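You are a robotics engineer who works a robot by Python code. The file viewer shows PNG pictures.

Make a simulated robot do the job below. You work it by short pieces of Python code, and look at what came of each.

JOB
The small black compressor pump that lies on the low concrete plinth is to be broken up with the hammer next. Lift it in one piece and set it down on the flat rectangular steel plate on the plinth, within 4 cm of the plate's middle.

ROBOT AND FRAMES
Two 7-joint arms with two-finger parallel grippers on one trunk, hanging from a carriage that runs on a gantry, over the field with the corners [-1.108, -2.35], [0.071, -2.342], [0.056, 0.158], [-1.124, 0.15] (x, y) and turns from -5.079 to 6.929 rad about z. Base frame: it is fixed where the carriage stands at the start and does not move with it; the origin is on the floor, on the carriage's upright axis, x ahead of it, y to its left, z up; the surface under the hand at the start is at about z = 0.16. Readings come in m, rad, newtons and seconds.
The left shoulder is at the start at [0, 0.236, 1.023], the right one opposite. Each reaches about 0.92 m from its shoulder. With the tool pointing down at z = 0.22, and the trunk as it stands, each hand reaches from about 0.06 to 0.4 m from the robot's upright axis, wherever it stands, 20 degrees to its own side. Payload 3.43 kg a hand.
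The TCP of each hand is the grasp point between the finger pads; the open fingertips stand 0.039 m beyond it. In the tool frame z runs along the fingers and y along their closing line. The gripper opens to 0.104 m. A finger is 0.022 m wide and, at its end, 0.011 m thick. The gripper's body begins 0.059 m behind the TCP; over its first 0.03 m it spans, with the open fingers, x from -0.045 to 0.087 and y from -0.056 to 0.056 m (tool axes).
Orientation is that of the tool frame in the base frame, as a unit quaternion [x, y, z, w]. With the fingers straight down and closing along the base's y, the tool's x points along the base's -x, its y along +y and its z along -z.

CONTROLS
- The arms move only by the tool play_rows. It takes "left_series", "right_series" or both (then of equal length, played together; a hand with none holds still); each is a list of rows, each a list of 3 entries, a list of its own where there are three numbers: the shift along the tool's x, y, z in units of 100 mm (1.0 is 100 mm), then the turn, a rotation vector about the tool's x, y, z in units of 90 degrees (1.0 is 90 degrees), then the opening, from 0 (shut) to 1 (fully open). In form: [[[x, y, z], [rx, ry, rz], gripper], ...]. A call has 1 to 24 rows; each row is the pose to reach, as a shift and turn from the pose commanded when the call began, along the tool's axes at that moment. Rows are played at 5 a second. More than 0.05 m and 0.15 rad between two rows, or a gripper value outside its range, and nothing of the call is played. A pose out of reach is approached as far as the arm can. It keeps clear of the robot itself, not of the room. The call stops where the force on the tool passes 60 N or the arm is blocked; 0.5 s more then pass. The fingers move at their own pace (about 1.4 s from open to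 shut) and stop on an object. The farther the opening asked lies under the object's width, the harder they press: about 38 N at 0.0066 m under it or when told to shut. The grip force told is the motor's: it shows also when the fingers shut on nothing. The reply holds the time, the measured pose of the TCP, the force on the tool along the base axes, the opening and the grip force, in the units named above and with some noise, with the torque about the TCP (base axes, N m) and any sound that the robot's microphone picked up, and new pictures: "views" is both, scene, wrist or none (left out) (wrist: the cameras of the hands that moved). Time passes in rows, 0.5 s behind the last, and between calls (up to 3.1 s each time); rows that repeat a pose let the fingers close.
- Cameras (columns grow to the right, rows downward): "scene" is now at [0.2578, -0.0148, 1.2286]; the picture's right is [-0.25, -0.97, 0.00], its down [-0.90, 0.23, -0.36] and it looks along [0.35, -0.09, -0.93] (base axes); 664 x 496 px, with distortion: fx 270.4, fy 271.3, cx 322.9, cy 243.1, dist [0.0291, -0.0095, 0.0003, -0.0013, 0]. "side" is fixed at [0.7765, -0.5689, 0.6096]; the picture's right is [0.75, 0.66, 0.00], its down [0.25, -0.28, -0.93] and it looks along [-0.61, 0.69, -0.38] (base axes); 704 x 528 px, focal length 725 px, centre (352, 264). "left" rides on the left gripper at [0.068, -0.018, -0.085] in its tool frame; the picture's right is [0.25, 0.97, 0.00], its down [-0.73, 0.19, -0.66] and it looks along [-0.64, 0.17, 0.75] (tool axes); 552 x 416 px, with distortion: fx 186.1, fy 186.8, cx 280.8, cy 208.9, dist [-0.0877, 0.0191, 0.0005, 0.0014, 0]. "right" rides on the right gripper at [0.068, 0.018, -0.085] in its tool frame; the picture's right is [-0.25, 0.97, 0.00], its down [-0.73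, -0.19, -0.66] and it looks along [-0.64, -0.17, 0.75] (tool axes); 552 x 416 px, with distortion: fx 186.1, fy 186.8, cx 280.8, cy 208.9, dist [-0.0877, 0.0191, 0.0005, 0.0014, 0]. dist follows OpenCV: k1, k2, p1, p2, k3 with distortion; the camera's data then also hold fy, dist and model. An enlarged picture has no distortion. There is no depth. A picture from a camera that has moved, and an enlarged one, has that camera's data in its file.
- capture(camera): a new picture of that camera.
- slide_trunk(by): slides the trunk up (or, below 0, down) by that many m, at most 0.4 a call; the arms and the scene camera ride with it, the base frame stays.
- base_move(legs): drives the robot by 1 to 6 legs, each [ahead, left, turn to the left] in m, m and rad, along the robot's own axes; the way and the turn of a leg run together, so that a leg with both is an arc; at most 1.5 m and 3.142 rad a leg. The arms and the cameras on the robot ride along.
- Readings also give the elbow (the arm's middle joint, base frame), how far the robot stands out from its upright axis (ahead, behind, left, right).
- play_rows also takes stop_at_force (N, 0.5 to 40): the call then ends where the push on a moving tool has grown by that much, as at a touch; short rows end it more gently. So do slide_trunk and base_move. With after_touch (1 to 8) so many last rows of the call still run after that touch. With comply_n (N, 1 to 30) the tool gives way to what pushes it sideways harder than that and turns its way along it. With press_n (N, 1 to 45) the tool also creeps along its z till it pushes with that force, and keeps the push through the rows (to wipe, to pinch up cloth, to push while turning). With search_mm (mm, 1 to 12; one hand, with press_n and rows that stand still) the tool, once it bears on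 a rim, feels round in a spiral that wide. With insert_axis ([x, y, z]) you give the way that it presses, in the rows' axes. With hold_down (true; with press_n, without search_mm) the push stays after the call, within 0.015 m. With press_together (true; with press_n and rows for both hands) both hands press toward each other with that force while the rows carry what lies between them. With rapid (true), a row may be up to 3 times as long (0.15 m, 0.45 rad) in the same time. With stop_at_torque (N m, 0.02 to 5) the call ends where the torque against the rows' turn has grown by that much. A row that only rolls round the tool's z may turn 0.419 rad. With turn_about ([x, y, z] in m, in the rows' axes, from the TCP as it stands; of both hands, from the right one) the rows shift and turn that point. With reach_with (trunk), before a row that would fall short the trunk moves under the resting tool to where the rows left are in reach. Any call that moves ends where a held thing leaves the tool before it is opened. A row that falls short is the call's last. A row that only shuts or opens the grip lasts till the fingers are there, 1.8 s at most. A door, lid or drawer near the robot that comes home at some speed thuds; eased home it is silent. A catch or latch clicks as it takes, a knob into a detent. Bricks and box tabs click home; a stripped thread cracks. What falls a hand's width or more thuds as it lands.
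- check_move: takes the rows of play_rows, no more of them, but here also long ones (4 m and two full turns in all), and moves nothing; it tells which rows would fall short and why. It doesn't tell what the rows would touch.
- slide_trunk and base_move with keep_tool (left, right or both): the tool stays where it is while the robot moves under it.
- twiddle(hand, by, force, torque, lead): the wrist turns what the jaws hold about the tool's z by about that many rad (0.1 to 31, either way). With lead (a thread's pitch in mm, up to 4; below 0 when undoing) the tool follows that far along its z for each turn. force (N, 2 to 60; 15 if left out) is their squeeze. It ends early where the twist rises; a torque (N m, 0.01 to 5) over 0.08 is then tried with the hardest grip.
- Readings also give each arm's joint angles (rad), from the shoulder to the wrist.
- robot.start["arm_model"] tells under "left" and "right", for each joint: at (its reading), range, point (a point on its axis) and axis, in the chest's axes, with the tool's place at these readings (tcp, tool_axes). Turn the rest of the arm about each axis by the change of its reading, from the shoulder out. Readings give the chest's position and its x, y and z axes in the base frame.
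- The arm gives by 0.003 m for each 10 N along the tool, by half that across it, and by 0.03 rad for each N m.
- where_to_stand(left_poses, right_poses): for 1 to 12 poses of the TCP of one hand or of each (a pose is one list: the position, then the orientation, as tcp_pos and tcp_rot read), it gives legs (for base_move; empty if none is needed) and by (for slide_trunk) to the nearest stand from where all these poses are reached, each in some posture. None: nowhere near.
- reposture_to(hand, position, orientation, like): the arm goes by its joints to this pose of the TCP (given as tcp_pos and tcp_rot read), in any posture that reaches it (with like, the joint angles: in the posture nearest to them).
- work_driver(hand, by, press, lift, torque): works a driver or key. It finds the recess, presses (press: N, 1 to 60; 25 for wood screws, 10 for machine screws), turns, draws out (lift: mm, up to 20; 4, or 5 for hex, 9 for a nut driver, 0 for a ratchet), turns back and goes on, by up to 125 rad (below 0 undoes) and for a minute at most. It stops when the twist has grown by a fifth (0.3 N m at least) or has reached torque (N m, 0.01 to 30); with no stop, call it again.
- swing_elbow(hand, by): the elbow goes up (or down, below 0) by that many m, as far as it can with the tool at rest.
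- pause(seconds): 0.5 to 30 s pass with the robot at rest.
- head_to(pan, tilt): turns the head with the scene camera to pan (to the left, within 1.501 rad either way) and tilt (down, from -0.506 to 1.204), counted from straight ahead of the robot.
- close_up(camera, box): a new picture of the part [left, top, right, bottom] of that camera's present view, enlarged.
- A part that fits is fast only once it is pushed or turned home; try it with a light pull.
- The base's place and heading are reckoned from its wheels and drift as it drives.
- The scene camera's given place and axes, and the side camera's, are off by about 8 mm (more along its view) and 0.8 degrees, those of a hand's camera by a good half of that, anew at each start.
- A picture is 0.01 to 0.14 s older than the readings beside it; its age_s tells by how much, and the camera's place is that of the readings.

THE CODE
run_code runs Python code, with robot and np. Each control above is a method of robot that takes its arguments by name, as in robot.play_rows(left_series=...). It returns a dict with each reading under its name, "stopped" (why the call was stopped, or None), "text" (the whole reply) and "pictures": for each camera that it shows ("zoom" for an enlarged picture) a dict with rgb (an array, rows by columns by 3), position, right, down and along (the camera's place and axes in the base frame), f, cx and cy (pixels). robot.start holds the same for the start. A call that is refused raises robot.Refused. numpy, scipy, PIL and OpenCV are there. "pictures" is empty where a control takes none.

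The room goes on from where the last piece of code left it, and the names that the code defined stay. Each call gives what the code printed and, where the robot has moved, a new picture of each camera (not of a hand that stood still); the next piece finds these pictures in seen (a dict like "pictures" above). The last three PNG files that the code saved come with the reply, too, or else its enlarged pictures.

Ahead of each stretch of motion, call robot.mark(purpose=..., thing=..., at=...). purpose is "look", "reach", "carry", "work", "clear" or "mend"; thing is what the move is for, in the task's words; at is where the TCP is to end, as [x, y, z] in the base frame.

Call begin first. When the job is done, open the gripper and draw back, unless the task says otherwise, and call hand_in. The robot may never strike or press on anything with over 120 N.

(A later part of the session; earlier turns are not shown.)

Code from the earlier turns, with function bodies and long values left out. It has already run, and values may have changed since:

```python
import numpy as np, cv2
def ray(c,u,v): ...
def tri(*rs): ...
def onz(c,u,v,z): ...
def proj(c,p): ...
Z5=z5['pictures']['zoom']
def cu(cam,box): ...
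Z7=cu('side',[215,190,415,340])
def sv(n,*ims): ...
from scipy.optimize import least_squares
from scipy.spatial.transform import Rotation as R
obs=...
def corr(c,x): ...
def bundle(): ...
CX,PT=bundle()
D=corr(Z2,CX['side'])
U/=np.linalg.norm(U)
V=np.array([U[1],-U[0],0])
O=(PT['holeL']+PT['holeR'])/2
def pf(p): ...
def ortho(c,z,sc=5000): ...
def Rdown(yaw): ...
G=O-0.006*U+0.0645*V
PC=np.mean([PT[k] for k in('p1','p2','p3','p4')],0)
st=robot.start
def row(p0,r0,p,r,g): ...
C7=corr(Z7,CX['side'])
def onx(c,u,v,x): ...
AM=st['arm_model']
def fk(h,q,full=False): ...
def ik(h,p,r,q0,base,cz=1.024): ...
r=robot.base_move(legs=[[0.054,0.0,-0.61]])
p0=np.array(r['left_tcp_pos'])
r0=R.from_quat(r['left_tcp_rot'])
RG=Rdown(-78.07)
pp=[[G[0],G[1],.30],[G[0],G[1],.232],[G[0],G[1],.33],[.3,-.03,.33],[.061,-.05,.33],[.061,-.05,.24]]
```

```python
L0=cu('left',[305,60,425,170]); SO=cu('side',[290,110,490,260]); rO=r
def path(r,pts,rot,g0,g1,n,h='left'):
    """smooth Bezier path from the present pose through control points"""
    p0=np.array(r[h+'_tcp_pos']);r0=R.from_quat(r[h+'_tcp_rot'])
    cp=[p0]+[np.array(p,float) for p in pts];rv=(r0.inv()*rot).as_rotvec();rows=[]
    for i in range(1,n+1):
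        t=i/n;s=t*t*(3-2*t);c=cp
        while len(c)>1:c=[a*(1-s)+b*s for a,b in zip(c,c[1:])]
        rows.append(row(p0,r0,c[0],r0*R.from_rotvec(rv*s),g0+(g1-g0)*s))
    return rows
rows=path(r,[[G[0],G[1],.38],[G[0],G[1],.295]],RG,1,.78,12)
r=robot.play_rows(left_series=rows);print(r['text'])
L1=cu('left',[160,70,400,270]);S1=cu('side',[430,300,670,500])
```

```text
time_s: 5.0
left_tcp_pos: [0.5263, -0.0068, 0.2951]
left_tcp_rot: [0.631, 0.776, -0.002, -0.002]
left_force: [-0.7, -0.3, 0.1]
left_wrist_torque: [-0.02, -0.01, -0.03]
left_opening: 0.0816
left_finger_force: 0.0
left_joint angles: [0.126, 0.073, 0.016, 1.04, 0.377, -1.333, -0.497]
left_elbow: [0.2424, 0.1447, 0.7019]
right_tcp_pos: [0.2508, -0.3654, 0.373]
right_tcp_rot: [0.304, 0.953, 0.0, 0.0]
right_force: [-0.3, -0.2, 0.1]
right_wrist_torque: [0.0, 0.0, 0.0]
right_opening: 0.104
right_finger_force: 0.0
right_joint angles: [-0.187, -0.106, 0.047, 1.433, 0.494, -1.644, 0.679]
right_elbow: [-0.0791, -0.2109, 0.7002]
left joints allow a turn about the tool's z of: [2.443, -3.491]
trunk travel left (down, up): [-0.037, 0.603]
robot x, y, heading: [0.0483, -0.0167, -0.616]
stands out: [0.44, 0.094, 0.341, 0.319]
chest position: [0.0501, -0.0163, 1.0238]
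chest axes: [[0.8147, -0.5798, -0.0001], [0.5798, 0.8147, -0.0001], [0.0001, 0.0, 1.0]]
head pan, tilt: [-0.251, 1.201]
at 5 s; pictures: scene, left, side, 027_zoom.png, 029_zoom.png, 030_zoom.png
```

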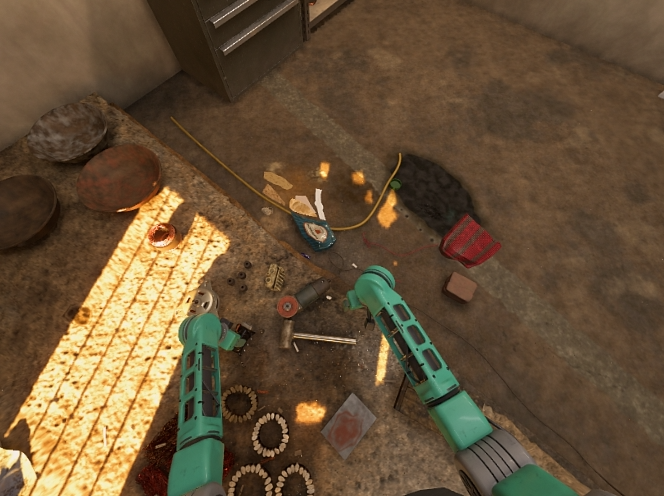

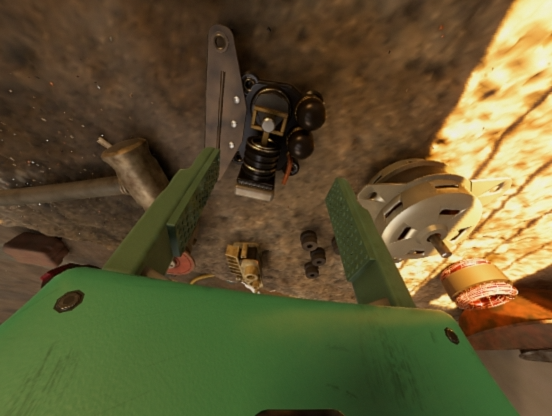

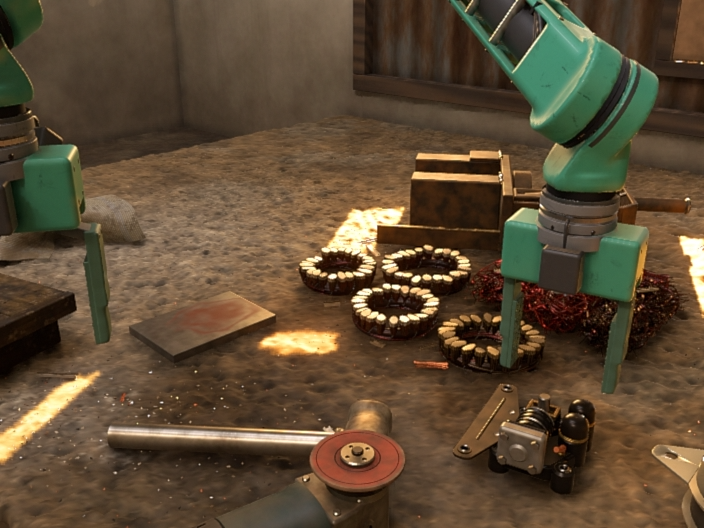

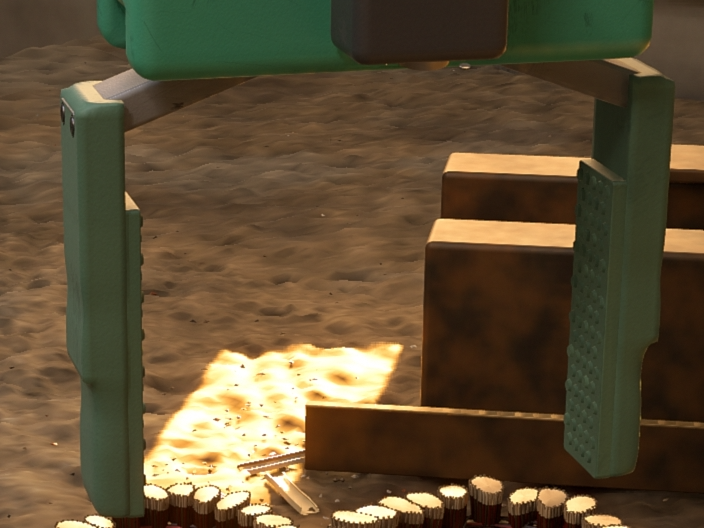

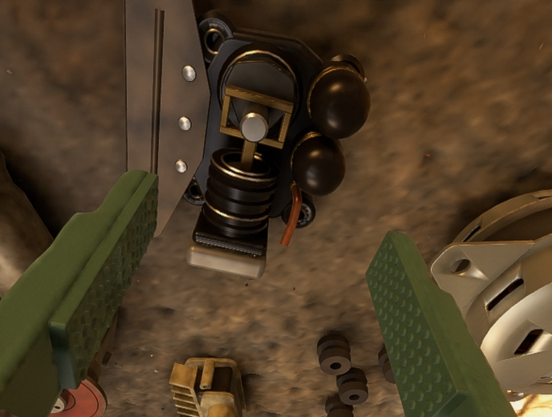

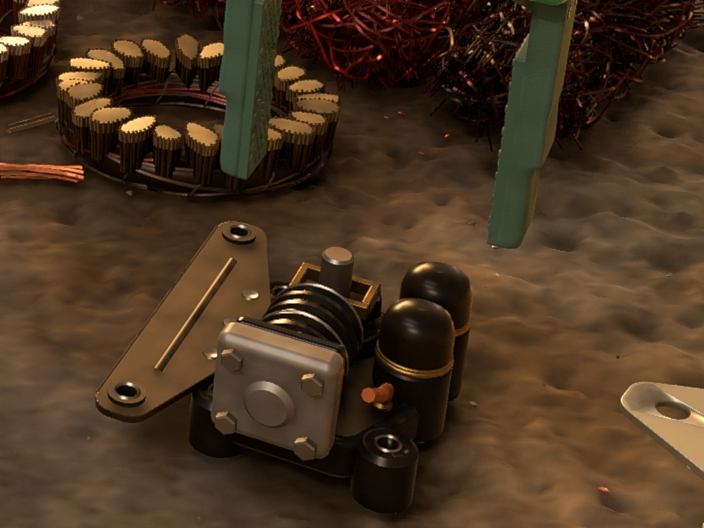

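```python
def tool(c,rr,h='left'):
    p=np.array(rr[h+'_tcp_pos']);q=R.from_quat(rr[h+'_tcp_rot']).inv();d=dict(c);d['position']=q.apply(c['position']-p)
    for k in('right','down','along'):d[k]=q.apply(c[k])
    return d
def hcorr(c,rr):
    q=R.from_quat(rr['left_tcp_rot'])*R.from_quat(st['left_tcp_rot']).inv()
    return corr(c,np.r_[q.apply(CX['left'][:3]),q.apply(CX['left'][3:])])
print('open tip',onx(tool(hcorr(Z5,st),st),314,155,.0105))
print('now tip',onx(tool(hcorr(L1,r),r),158,175,.0105),onx(tool(hcorr(L1,r),r),388,232,.0105),onx(tool(hcorr(L1,r),r),366,275,-.0105))
H=hcorr(L1,r);SS=corr(S1,CX['side'])
for n,uv in[('pin',(254,127)),('rivL',(189,73)),('rivR',(181,166)),('tube',(285,243))]:
    print(n,pf(PT[n]),pf(onz(H,*uv,PT[n][2])),pf(tri(ray(H,*uv),ray(D,*obs[n][1][2]))[0]))
p=np.array(r['left_tcp_pos']);q=R.from_quat(r['left_tcp_rot']);print('tcp',pf(p))
im=S1['rgb'].copy()
for y in(-.0408,.0408,-.0518,.0518):
    for x in(-.011,.011):
        cv2.circle(im,tuple(int(round(a)) for a in proj(SS,p+q.apply([x,y,.039]))),2,(255,0,255),-1)
sv('a.png',im);sv('b.png',ortho(H,.2015))
```

```text
open tip [ 0.0105 -0.054   0.0397]
now tip [ 0.0105 -0.0409  0.0307] [0.0105 0.0399 0.0291] [-0.0105  0.0408  0.0303]
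pin [0.0159 0.0505 0.2192] [0.0141 0.0514 0.2192] [0.0144 0.0512 0.2203]
rivL [0.0217 0.0184 0.1882] [0.02   0.0183 0.1882] [0.0202 0.0185 0.1891]
rivR [-0.0223  0.018   0.1881] [-0.0245  0.0182  0.1881] [-0.024   0.0183  0.1891]
tube [-0.0436  0.08    0.2061] [-0.046   0.0812  0.2061] [-0.0452  0.0807  0.2074]
tcp [-0.005   0.065   0.2951]
at 5 s; pictures: a.png, b.png
```

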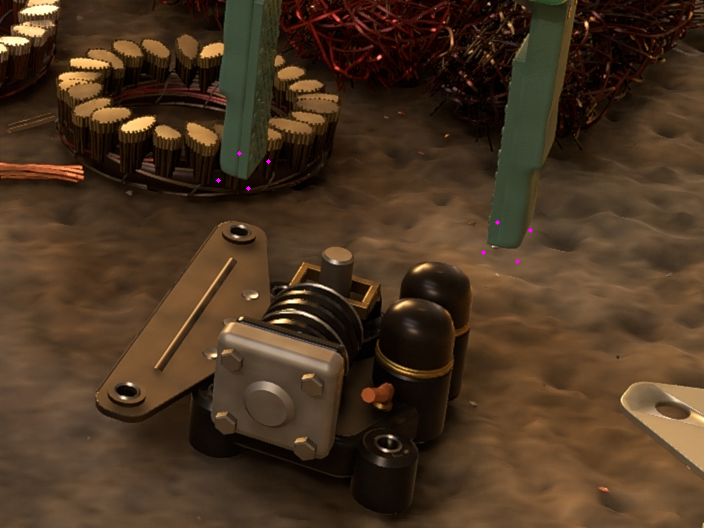

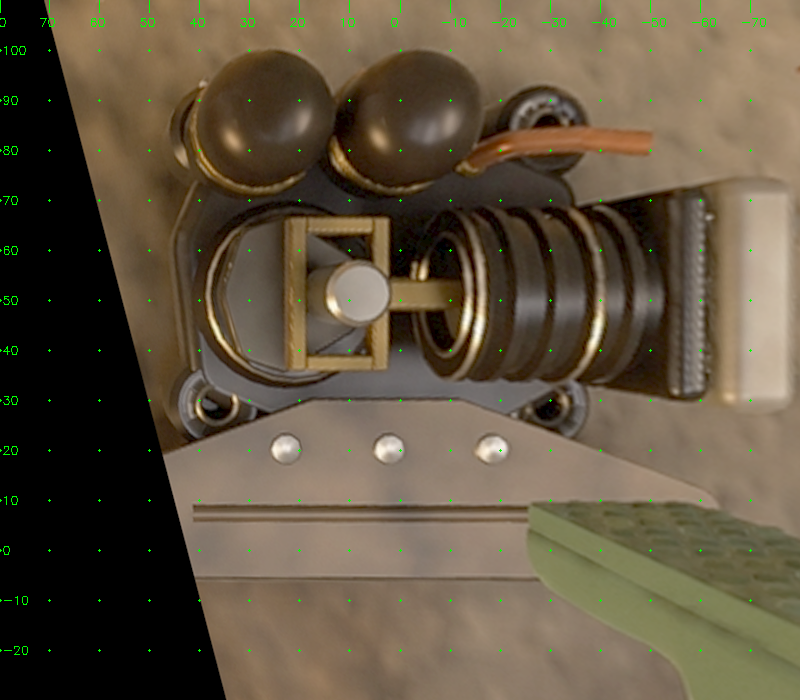

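```python
T1=cu('left',[145,115,255,197]);T2=cu('side',[480,290,640,410])
print({a:b for a,b in T1.items() if a!='rgb'});print({a:b for a,b in Z5.items() if a!='rgb'});print({a:b for a,b in L1.items() if a!='rgb'})
def marks(c,rr,w):
    im=c['rgb'].copy();p=np.array(rr['left_tcp_pos']);q=R.from_quat(rr['left_tcp_rot'])
    for y in(-w/2,w/2):
        for x in(-.011,.011):
            for z,col in((.039,(255,0,255)),(.030,(0,255,255))):
                cv2.circle(im,tuple(int(round(a)) for a in proj(c,p+q.apply([x,y,z]))),2,col,-1)
    return im
sv('a.png',marks(hcorr(Z5,st),st,.104),marks(hcorr(T1,r),r,.0816))
sv('b.png',marks(corr(SO,CX['side']),rO,.104),marks(corr(T2,CX['side']),r,.0816))
```

```text
{'position': array([0.4963, 0.0544, 0.3802]), 'right': array([ 0.8951,  0.446 , -0.0036]), 'down': array([ 0.3382, -0.6735,  0.6573]), 'along': array([ 0.2908, -0.5895, -0.7536]), 'f': 857.5, 'cx': 671.1, 'cy': 467.0, 'age_s': 0.047}
{'position': array([0.3157, 0.105 , 0.5235]), 'right': array([-0.2551,  0.9669, -0.0003]), 'down': array([0.7288, 0.1925, 0.6571]), 'along': array([ 0.6355,  0.1674, -0.7538]), 'f': 857.5, 'cx': 671.1, 'cy': 467.0, 'age_s': 0.025}
{'position': array([0.4963, 0.0544, 0.3802]), 'right': array([ 0.8951,  0.446 , -0.0036]), 'down': array([ 0.3382, -0.6735,  0.6573]), 'along': array([ 0.2908, -0.5895, -0.7536]), 'f': 362.8, 'cx': 278.9, 'cy': 292.8, 'age_s': 0.047}
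at 5 s; pictures: a.png, b.png
```

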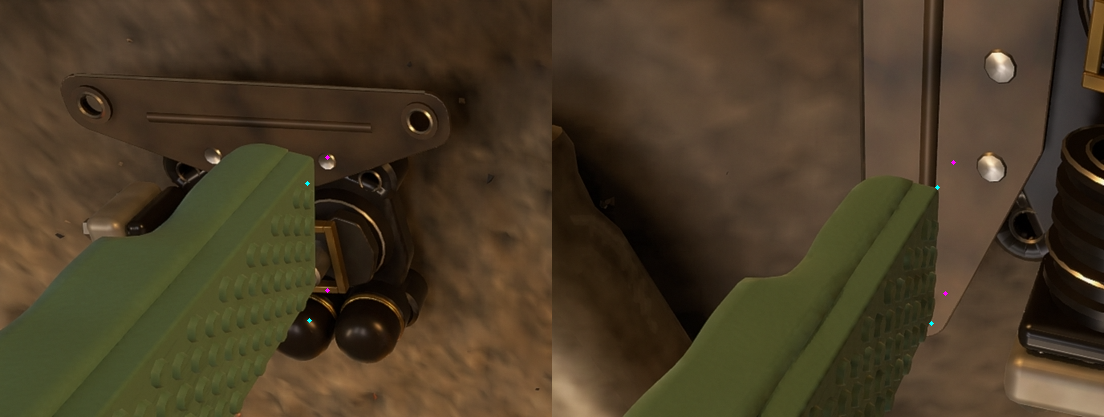

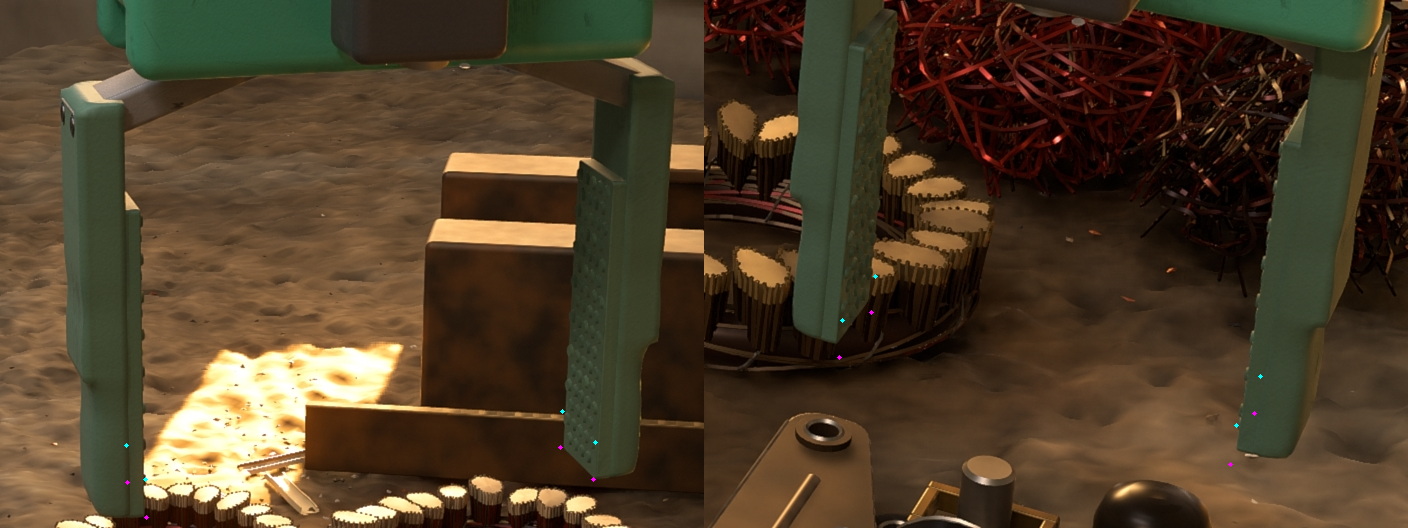

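```python
T3=cu('side',[470,235,690,400])
def grid(c,rr):
    im=c['rgb'].copy();p=np.array(rr['left_tcp_pos']);q=R.from_quat(rr['left_tcp_rot'])
    return (255*(im/255.)**.7).astype('u1')
sv('a.png',grid(SO,rO),grid(T3,r))
t0=tool(corr(SO,CX['side']),rO)
print('box bottom',onx(t0,345,62,-.045),onx(t0,505,57,-.045))
print('pad top L',onx(t0,141,210,-.011),'tip',onx(t0,144,515,-.011),'finger top',onx(t0,122,102,-.011))
print('pad top R',onx(t0,612,183,-.011),'tip',onx(t0,596,478,-.011))
T4=cu('left',[60,120,460,330]);sv('b.png',T4['rgb'])
a=st['pictures']['left']['rgb'];b=seen['left']['rgb']
sv('c.png',cv2.resize(np.vstack([a[130:320,60:450],b[130:320,60:450]]),None,fx=2.5,fy=2.5,interpolation=cv2.INTER_CUBIC))
```

```text
box bottom [-0.045  -0.0179 -0.0667] [-0.045   0.0149 -0.0662]
pad top L [-0.011  -0.0522 -0.0303] tip [-0.011  -0.0524  0.0385] finger top [-0.011  -0.0559 -0.0534]
pad top R [-0.011   0.0525 -0.0302] tip [-0.011   0.0528  0.0387]
at 5 s; pictures: a.png, b.png, c.png
```

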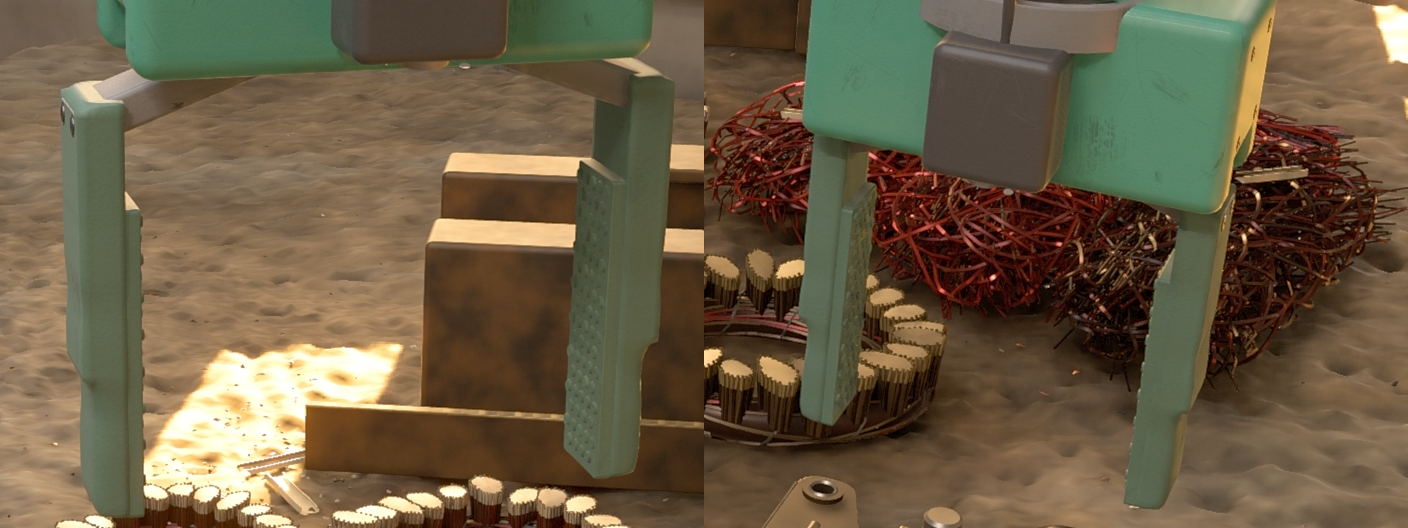

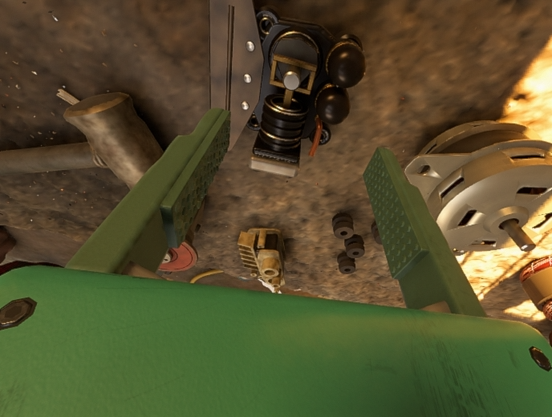

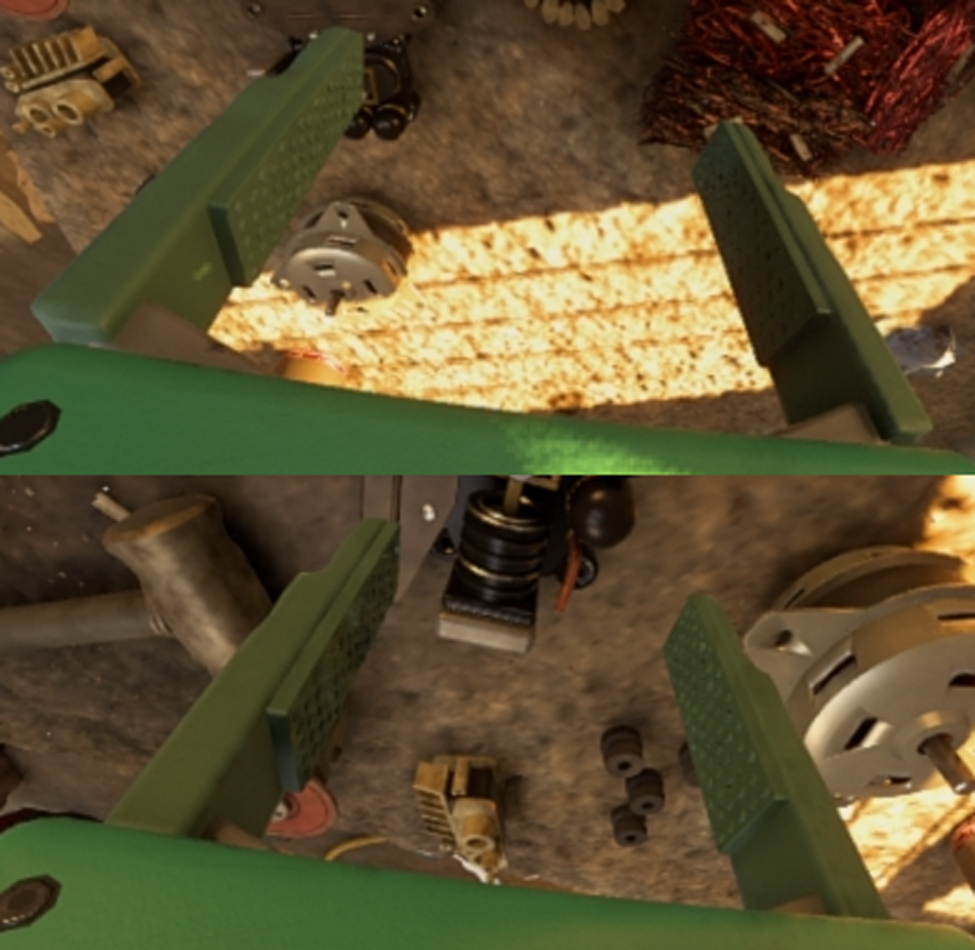

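```python
t1=tool(corr(T3,CX['side']),r)
print('box bottom',onx(t1,926-704,168,-.045),onx(t1,1040-704,192,-.045))
print('pad top L',onx(t1,853-704,210,-.011),'tip',onx(t1,832-704,425,-.011))
print('pad top R',onx(t1,1158-704,281,-.011),'tip',onx(t1,1125-704,504,-.011))
c0=tool(hcorr(st['pictures']['left'],st),st)
def raw(x,y):return 60+(x+.5)/2.5-.5,130+((y%475)+.5)/2.5-.5
for n,a,b in[('padtopL',(222,207),(283,715)),('tipL',(364,35),(399,523)),('padtopR',(816,313),(772,799)),('tipR',(722,122),(692,595))]:
    print(n,onx(c0,*raw(*a),.011),onx(c0,*raw(*b),.011))
print(tri(ray(t1,876-704,184),ray(c0,*raw(283,715))),tri(ray(t0,133,194),ray(c0,*raw(222,207))))
```

```text
box bottom [-0.045  -0.0142 -0.0662] [-0.045   0.015  -0.0663]
pad top L [-0.011  -0.0419 -0.0338] tip [-0.011  -0.0416  0.0357]
pad top R [-0.011   0.0415 -0.0331] tip [-0.011   0.0421  0.0356]
padtopL [ 0.011  -0.0546 -0.031 ] [ 0.011  -0.0434 -0.0352]
tipL [ 0.011  -0.0533  0.0372] [ 0.011  -0.0432  0.0342]
padtopR [ 0.011   0.0506 -0.0315] [ 0.011   0.0391 -0.0357]
tipR [0.011  0.0511 0.0364] [0.011  0.0403 0.0329]
(array([ 0.0102, -0.0429, -0.034 ]), [0.0010535759175290935, 0.001053575917529039]) (array([ 0.0098, -0.0525, -0.0296]), [0.00273075766271085, 0.0027307576627108305])
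at 5 s; pictures: none, as the robot has not moved
```

```python
G=O-0.0062*U+0.0655*V;G[2]=0.226
robot.mark(purpose='reach',thing='small black compressor pump',at=list(map(float,G)))
# rows count from the commanded pose
cmd={'left_tcp_pos':np.array(r['left_tcp_pos']),'left_tcp_rot':RG.as_quat()}
rows=path(cmd,[G],RG,.78,.72,7)
r=robot.play_rows(left_series=rows,stop_at_force=8);print(r['text'],pf(np.array(r['left_tcp_pos'])))
L2=cu('left',[150,40,410,260]);S2=cu('side',[440,350,660,515])
```

```text
time_s: 8.4
left_tcp_pos: [0.5267, -0.0083, 0.2259]
left_tcp_rot: [0.631, 0.776, -0.002, -0.002]
left_force: [0.7, 0.3, 0.6]
left_wrist_torque: [0.03, -0.04, 0.02]
left_opening: 0.0756
left_finger_force: 0.1
left_joint angles: [0.122, 0.407, -0.157, 0.562, 0.255, -0.949, -0.618]
left_elbow: [0.3088, 0.1103, 0.7238]
right_tcp_pos: [0.251, -0.3654, 0.3731]
right_tcp_rot: [0.304, 0.953, 0.0, 0.0]
right_force: [-0.2, 0.0, -0.6]
right_wrist_torque: [-0.02, 0.01, -0.02]
right_opening: 0.104
right_finger_force: 0.1
right_joint angles: [-0.187, -0.106, 0.047, 1.433, 0.494, -1.644, 0.679]
right_elbow: [-0.0791, -0.2109, 0.7002]
left joints allow a turn about the tool's z of: [2.269, -3.665]
trunk travel left (down, up): [-0.037, 0.603]
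robot x, y, heading: [0.0483, -0.0167, -0.616]
stands out: [0.44, 0.094, 0.341, 0.319]
chest position: [0.0502, -0.0163, 1.0238]
chest axes: [[0.8147, -0.5798, 0.0], [0.5798, 0.8147, 0.0], [0.0, -0.0001, 1.0]]
head pan, tilt: [-0.251, 1.201] [-0.0066  0.0651  0.2259]
at 8 s; pictures: scene, left, side, 037_zoom.png, 038_zoom.png
```

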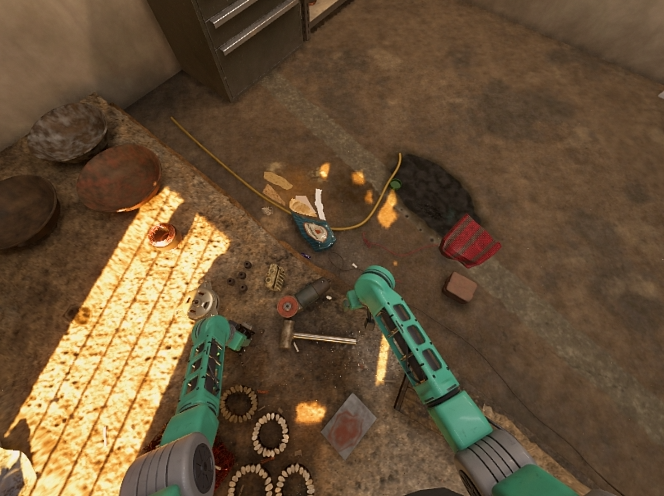

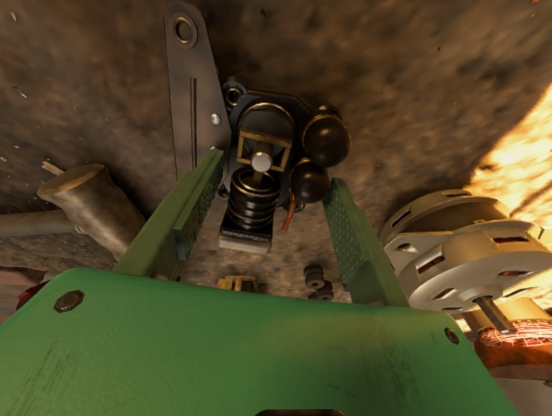

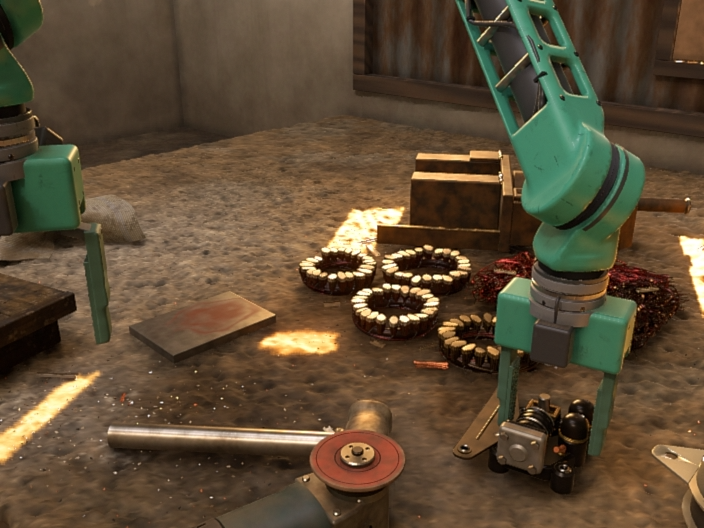

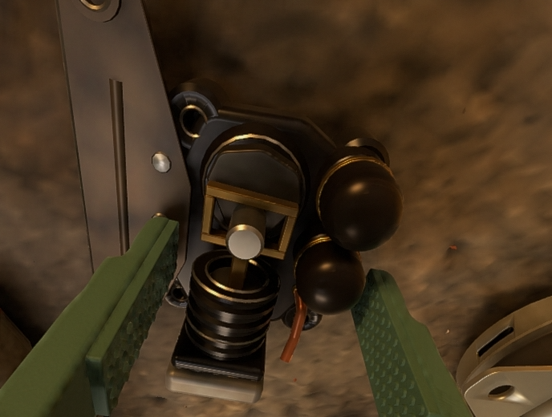

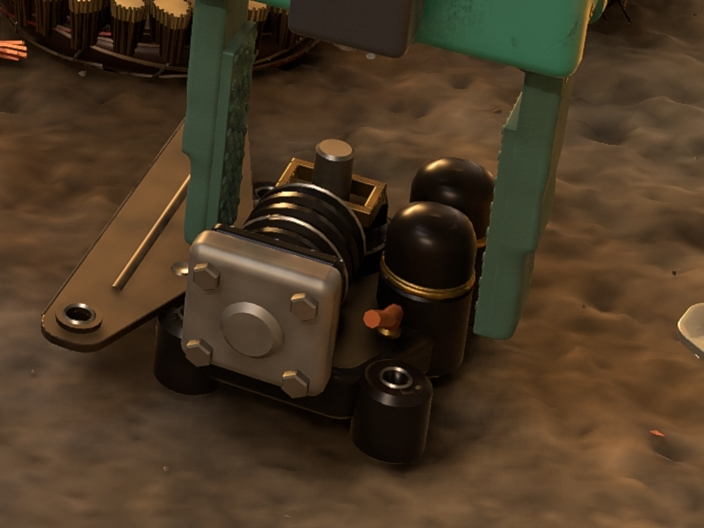

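```python
r=robot.play_rows(left_series=[[[0,0,0],[0,0,0],0.0]]);print(r['text']);rG=r
L3=cu('left',[150,40,410,260]);S3=cu('side',[440,350,660,515])
```

```text
time_s: 13.6
left_tcp_pos: [0.5283, -0.0101, 0.2269]
left_tcp_rot: [0.63, 0.777, -0.002, 0.0]
left_force: [2.5, -0.8, -2.3]
left_mean force: [2.27, -0.1, -2.32]
left_wrist_torque: [-0.12, 0.05, -0.02]
left_opening: 0.0645
left_finger_force: 38.0
left_joint angles: [0.124, 0.401, -0.155, 0.569, 0.255, -0.948, -0.62]
left_elbow: [0.3066, 0.1105, 0.7261]
right_tcp_pos: [0.2516, -0.3645, 0.3734]
right_tcp_rot: [0.304, 0.953, 0.0, 0.0]
right_force: [1.3, 0.5, 0.3]
right_mean force: [-0.09, -0.12, -0.05]
right_wrist_torque: [0.03, -0.02, 0.0]
right_opening: 0.104
right_finger_force: 0.1
right_joint angles: [-0.187, -0.106, 0.047, 1.433, 0.494, -1.644, 0.679]
right_elbow: [-0.0791, -0.2109, 0.7002]
left joints allow a turn about the tool's z of: [2.269, -3.665]
trunk travel left (down, up): [-0.037, 0.603]
robot x, y, heading: [0.0483, -0.0167, -0.616]
stands out: [0.441, 0.094, 0.341, 0.318]
chest position: [0.0507, -0.0158, 1.0229]
chest axes: [[0.8147, -0.5798, 0.0004], [0.5798, 0.8147, 0.0003], [-0.0005, 0.0, 1.0]]
head pan, tilt: [-0.251, 1.201]
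at 14 s; pictures: scene, left, side, 041_zoom.png, 042_zoom.png
```

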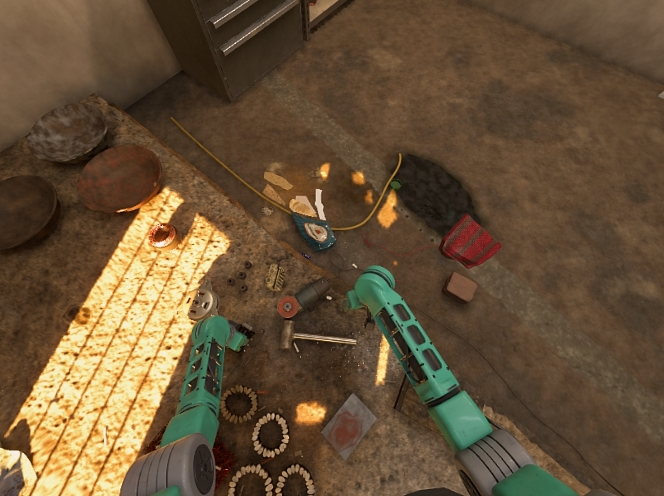

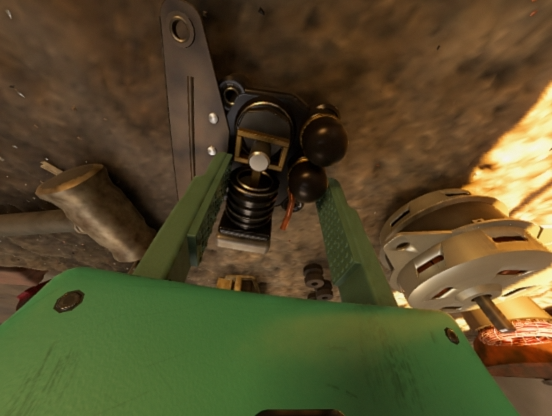

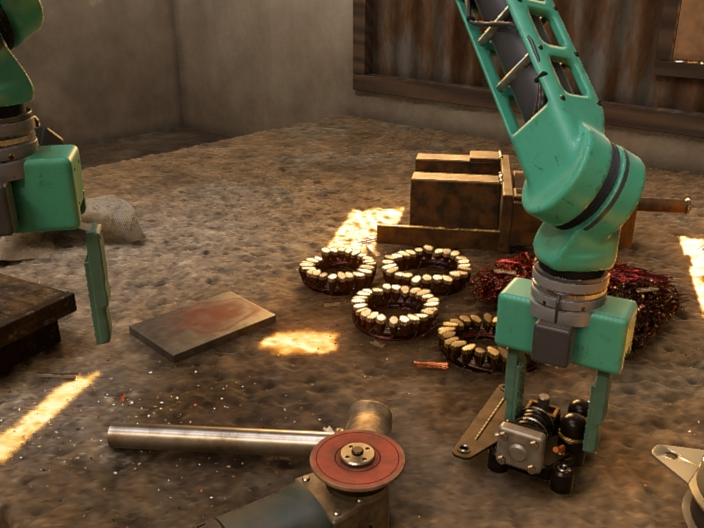

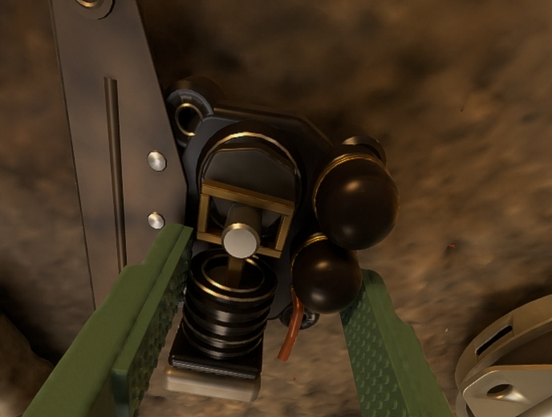

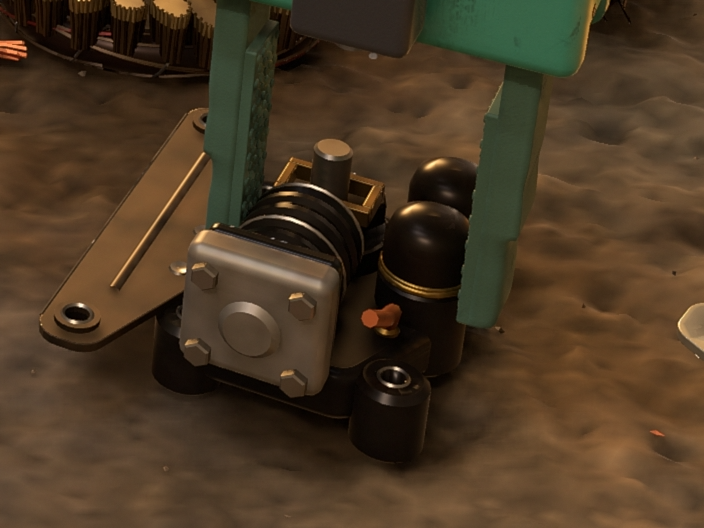

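```python
robot.mark(purpose='carry',thing='small black compressor pump',at=[0.063,-0.057,0.239])
cmd={'left_tcp_pos':G.copy(),'left_tcp_rot':RG.as_quat()}
P1=G+[0,0,.04]
r=robot.play_rows(left_series=path(cmd,[P1],RG,0,0,6));print(r['text'])
L4=cu('left',[150,40,410,260]);S4=cu('side',[440,330,660,495])
```

```text
time_s: 16.0
left_tcp_pos: [0.5232, -0.0095, 0.2621]
left_tcp_rot: [0.63, 0.777, 0.0, 0.002]
left_force: [-0.2, 0.8, -14.5]
left_wrist_torque: [-0.02, -0.16, -0.04]
left_opening: 0.0645
left_finger_force: 37.9
left_joint angles: [0.12, 0.169, -0.037, 0.878, 0.325, -1.182, -0.541]
left_elbow: [0.2595, 0.1351, 0.7109]
right_tcp_pos: [0.2501, -0.365, 0.3742]
right_tcp_rot: [0.304, 0.953, 0.0, 0.0]
right_force: [-1.4, -0.5, -1.0]
right_wrist_torque: [0.0, 0.01, -0.03]
right_opening: 0.104
right_finger_force: 0.1
right_joint angles: [-0.187, -0.106, 0.047, 1.433, 0.494, -1.644, 0.679]
right_elbow: [-0.0791, -0.2109, 0.7002]
left joints allow a turn about the tool's z of: [2.443, -3.491]
trunk travel left (down, up): [-0.037, 0.603]
robot x, y, heading: [0.0483, -0.0167, -0.616]
stands out: [0.438, 0.094, 0.339, 0.319]
chest position: [0.0487, -0.0168, 1.0231]
chest axes: [[0.8147, -0.5798, -0.0005], [0.5798, 0.8147, -0.0004], [0.0006, 0.0, 1.0]]
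head pan, tilt: [-0.251, 1.201]
at 16 s; pictures: scene, left, side, 045_zoom.png, 046_zoom.png
```

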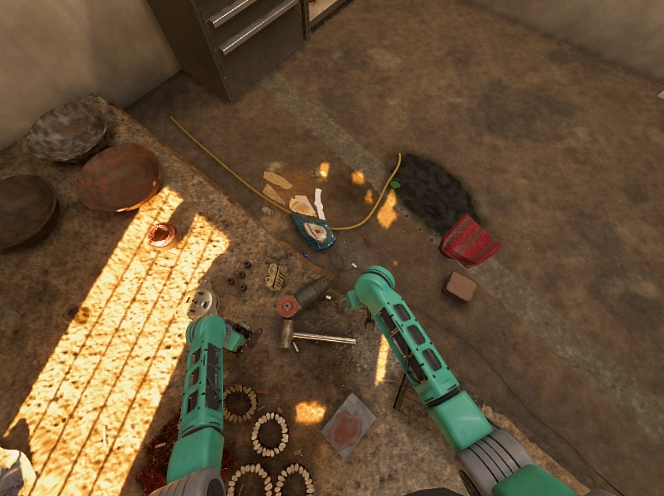

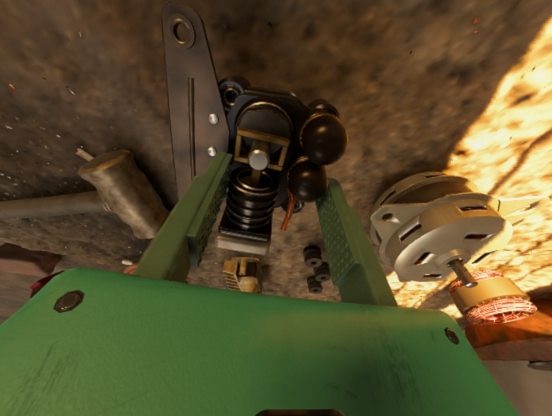

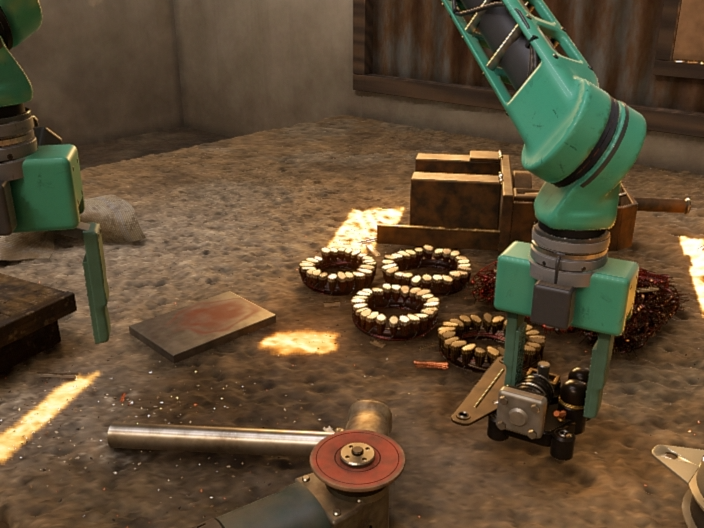

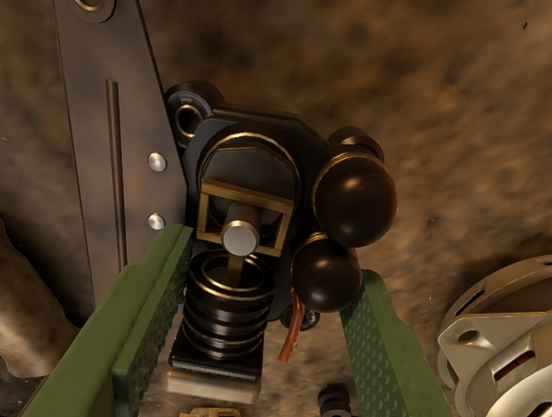

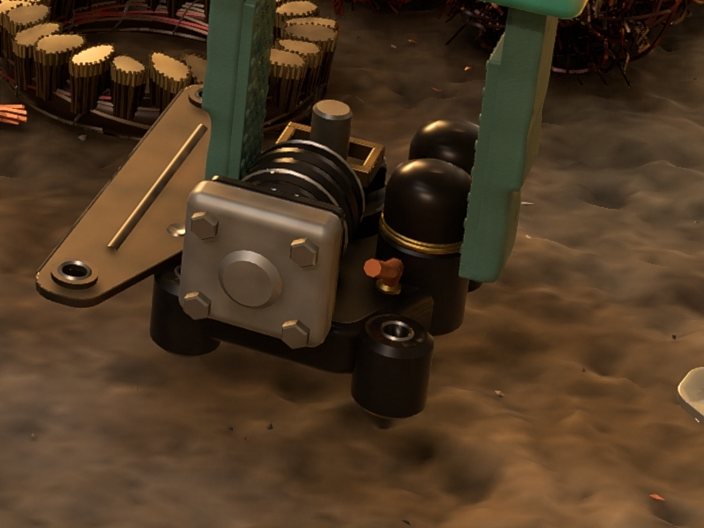

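```python
RP=Rdown(-94)
P2=np.array([0.061,-0.060,0.268])
cmd={'left_tcp_pos':P1.copy(),'left_tcp_rot':RG.as_quat()}
rows=path(cmd,[[0.47,-0.01,.345],[0.09,-0.057,.345],P2],RP,0,0,24)
print(np.linalg.norm(np.diff([x[0] for x in rows],axis=0),axis=1).max())
c=robot.check_move(left_series=rows);print(c['text'])
if 'every row is in reach' in c['text']:
    robot.mark(purpose='carry',thing='small black compressor pump',at=[0.061,-0.060,0.239])
    r=robot.play_rows(left_series=rows);print(r['text'])
    L5=cu('left',[130,0,430,280]);S5=cu('side',[110,245,300,385])
```

```text
0.39845168960396177
every row is in reach
time_s: 23.8
left_tcp_pos: [0.0617, -0.0611, 0.2631]
left_tcp_rot: [0.732, 0.682, 0.001, -0.001]
left_force: [1.5, 0.3, -14.2]
left_wrist_torque: [-0.07, -0.18, 0.0]
left_opening: 0.0645
left_finger_force: 37.8
left_joint angles: [-1.438, -0.274, 0.086, 1.227, 0.335, -1.222, 0.754]
left_elbow: [0.2028, 0.2083, 0.7023]
right_tcp_pos: [0.253, -0.3647, 0.3736]
right_tcp_rot: [0.304, 0.953, 0.0, 0.0]
right_force: [1.1, 0.3, 0.1]
right_wrist_torque: [0.01, -0.01, 0.0]
right_opening: 0.104
right_finger_force: 0.1
right_joint angles: [-0.187, -0.106, 0.047, 1.433, 0.494, -1.644, 0.679]
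right_elbow: [-0.0791, -0.2109, 0.7002]
left joints allow a turn about the tool's z of: [3.665, -2.269]
trunk travel left (down, up): [-0.037, 0.603]
robot x, y, heading: [0.0483, -0.0168, -0.616]
stands out: [0.429, 0.094, 0.35, 0.319]
chest position: [0.0503, -0.0152, 1.0225]
chest axes: [[0.8147, -0.5798, -0.0001], [0.5798, 0.8147, 0.0001], [0.0, -0.0001, 1.0]]
head pan, tilt: [-0.251, 1.201]
at 24 s; pictures: scene, left, side, 050_zoom.png, 051_zoom.png
```

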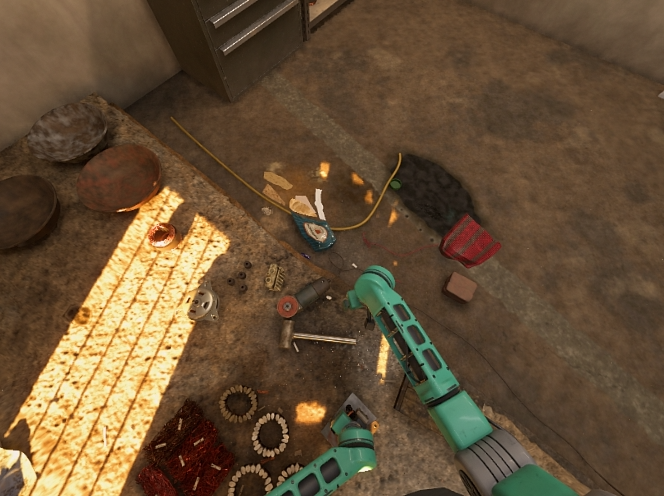

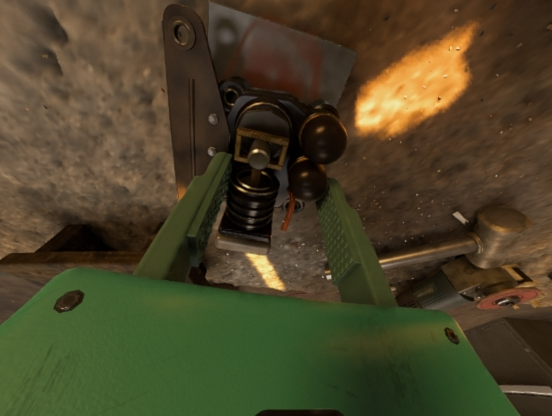

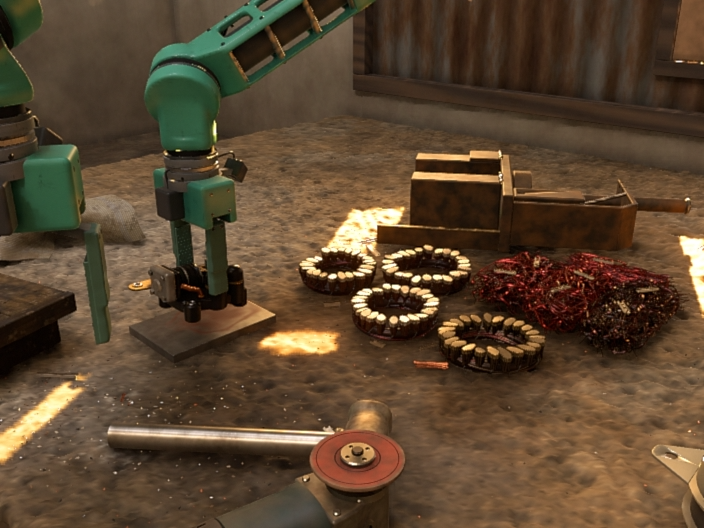

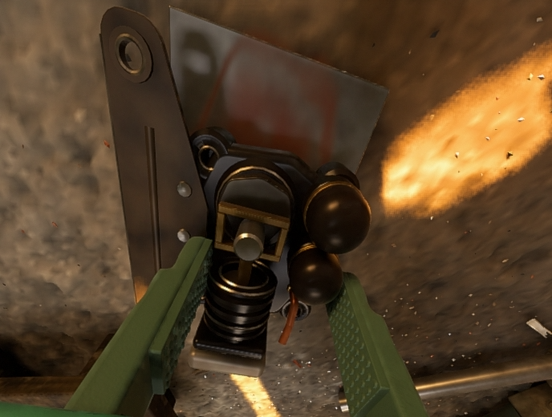

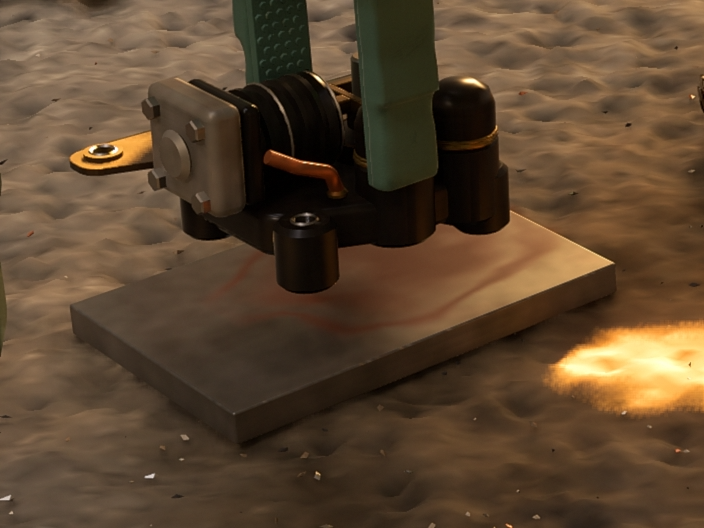

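```python
H5=hcorr(L5,r);a=onz(H5,169,5,.1725);b=onz(H5,389,90,.1725);print(a,b,PT['p4'],PT['p1'])
off=(a+b-PT['p4']-PT['p1'])/2;print(off)
if np.linalg.norm(off[:2])<.008:
    P3=P2.copy();P3[2]=0.238
    cmd={'left_tcp_pos':P2.copy(),'left_tcp_rot':RP.as_quat()}
    r=robot.play_rows(left_series=path(cmd,[P3],RP,0,0,10),stop_at_force=14);print(r['text'])
    S6=cu('side',[110,245,300,385])
```

```text
[-0.0026  0.029   0.1725] [0.1063 0.021  0.1725] [0.0007 0.0287 0.173 ] [0.1078 0.0218 0.1729]
[-0.0024 -0.0002 -0.0004]
time_s: 28.4
left_tcp_pos: [0.0605, -0.0605, 0.24]
left_tcp_rot: [0.731, 0.682, 0.0, -0.002]
left_force: [-0.1, 1.1, -0.9]
left_wrist_torque: [-0.04, -0.05, 0.0]
left_opening: 0.0645
left_finger_force: 38.3
left_joint angles: [-1.438, -0.195, 0.045, 1.114, 0.309, -1.129, 0.723]
left_elbow: [0.1932, 0.1931, 0.6978]
right_tcp_pos: [0.2531, -0.3643, 0.3734]
right_tcp_rot: [0.304, 0.953, 0.0, 0.0]
right_force: [0.3, 0.1, 1.0]
right_wrist_torque: [0.0, 0.0, 0.0]
right_opening: 0.104
right_finger_force: 0.1
right_joint angles: [-0.187, -0.106, 0.047, 1.433, 0.492, -1.642, 0.679]
right_elbow: [-0.0791, -0.2109, 0.7002]
left joints allow a turn about the tool's z of: [3.665, -2.269]
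trunk travel left (down, up): [-0.037, 0.603]
robot x, y, heading: [0.0483, -0.0167, -0.616]
stands out: [0.429, 0.094, 0.335, 0.318]
chest position: [0.0504, -0.0149, 1.0228]
chest axes: [[0.8147, -0.5798, -0.0001], [0.5798, 0.8147, 0.0003], [-0.0001, -0.0003, 1.0]]
head pan, tilt: [-0.251, 1.201]
at 29 s; pictures: scene, left, side, 054_zoom.png
```

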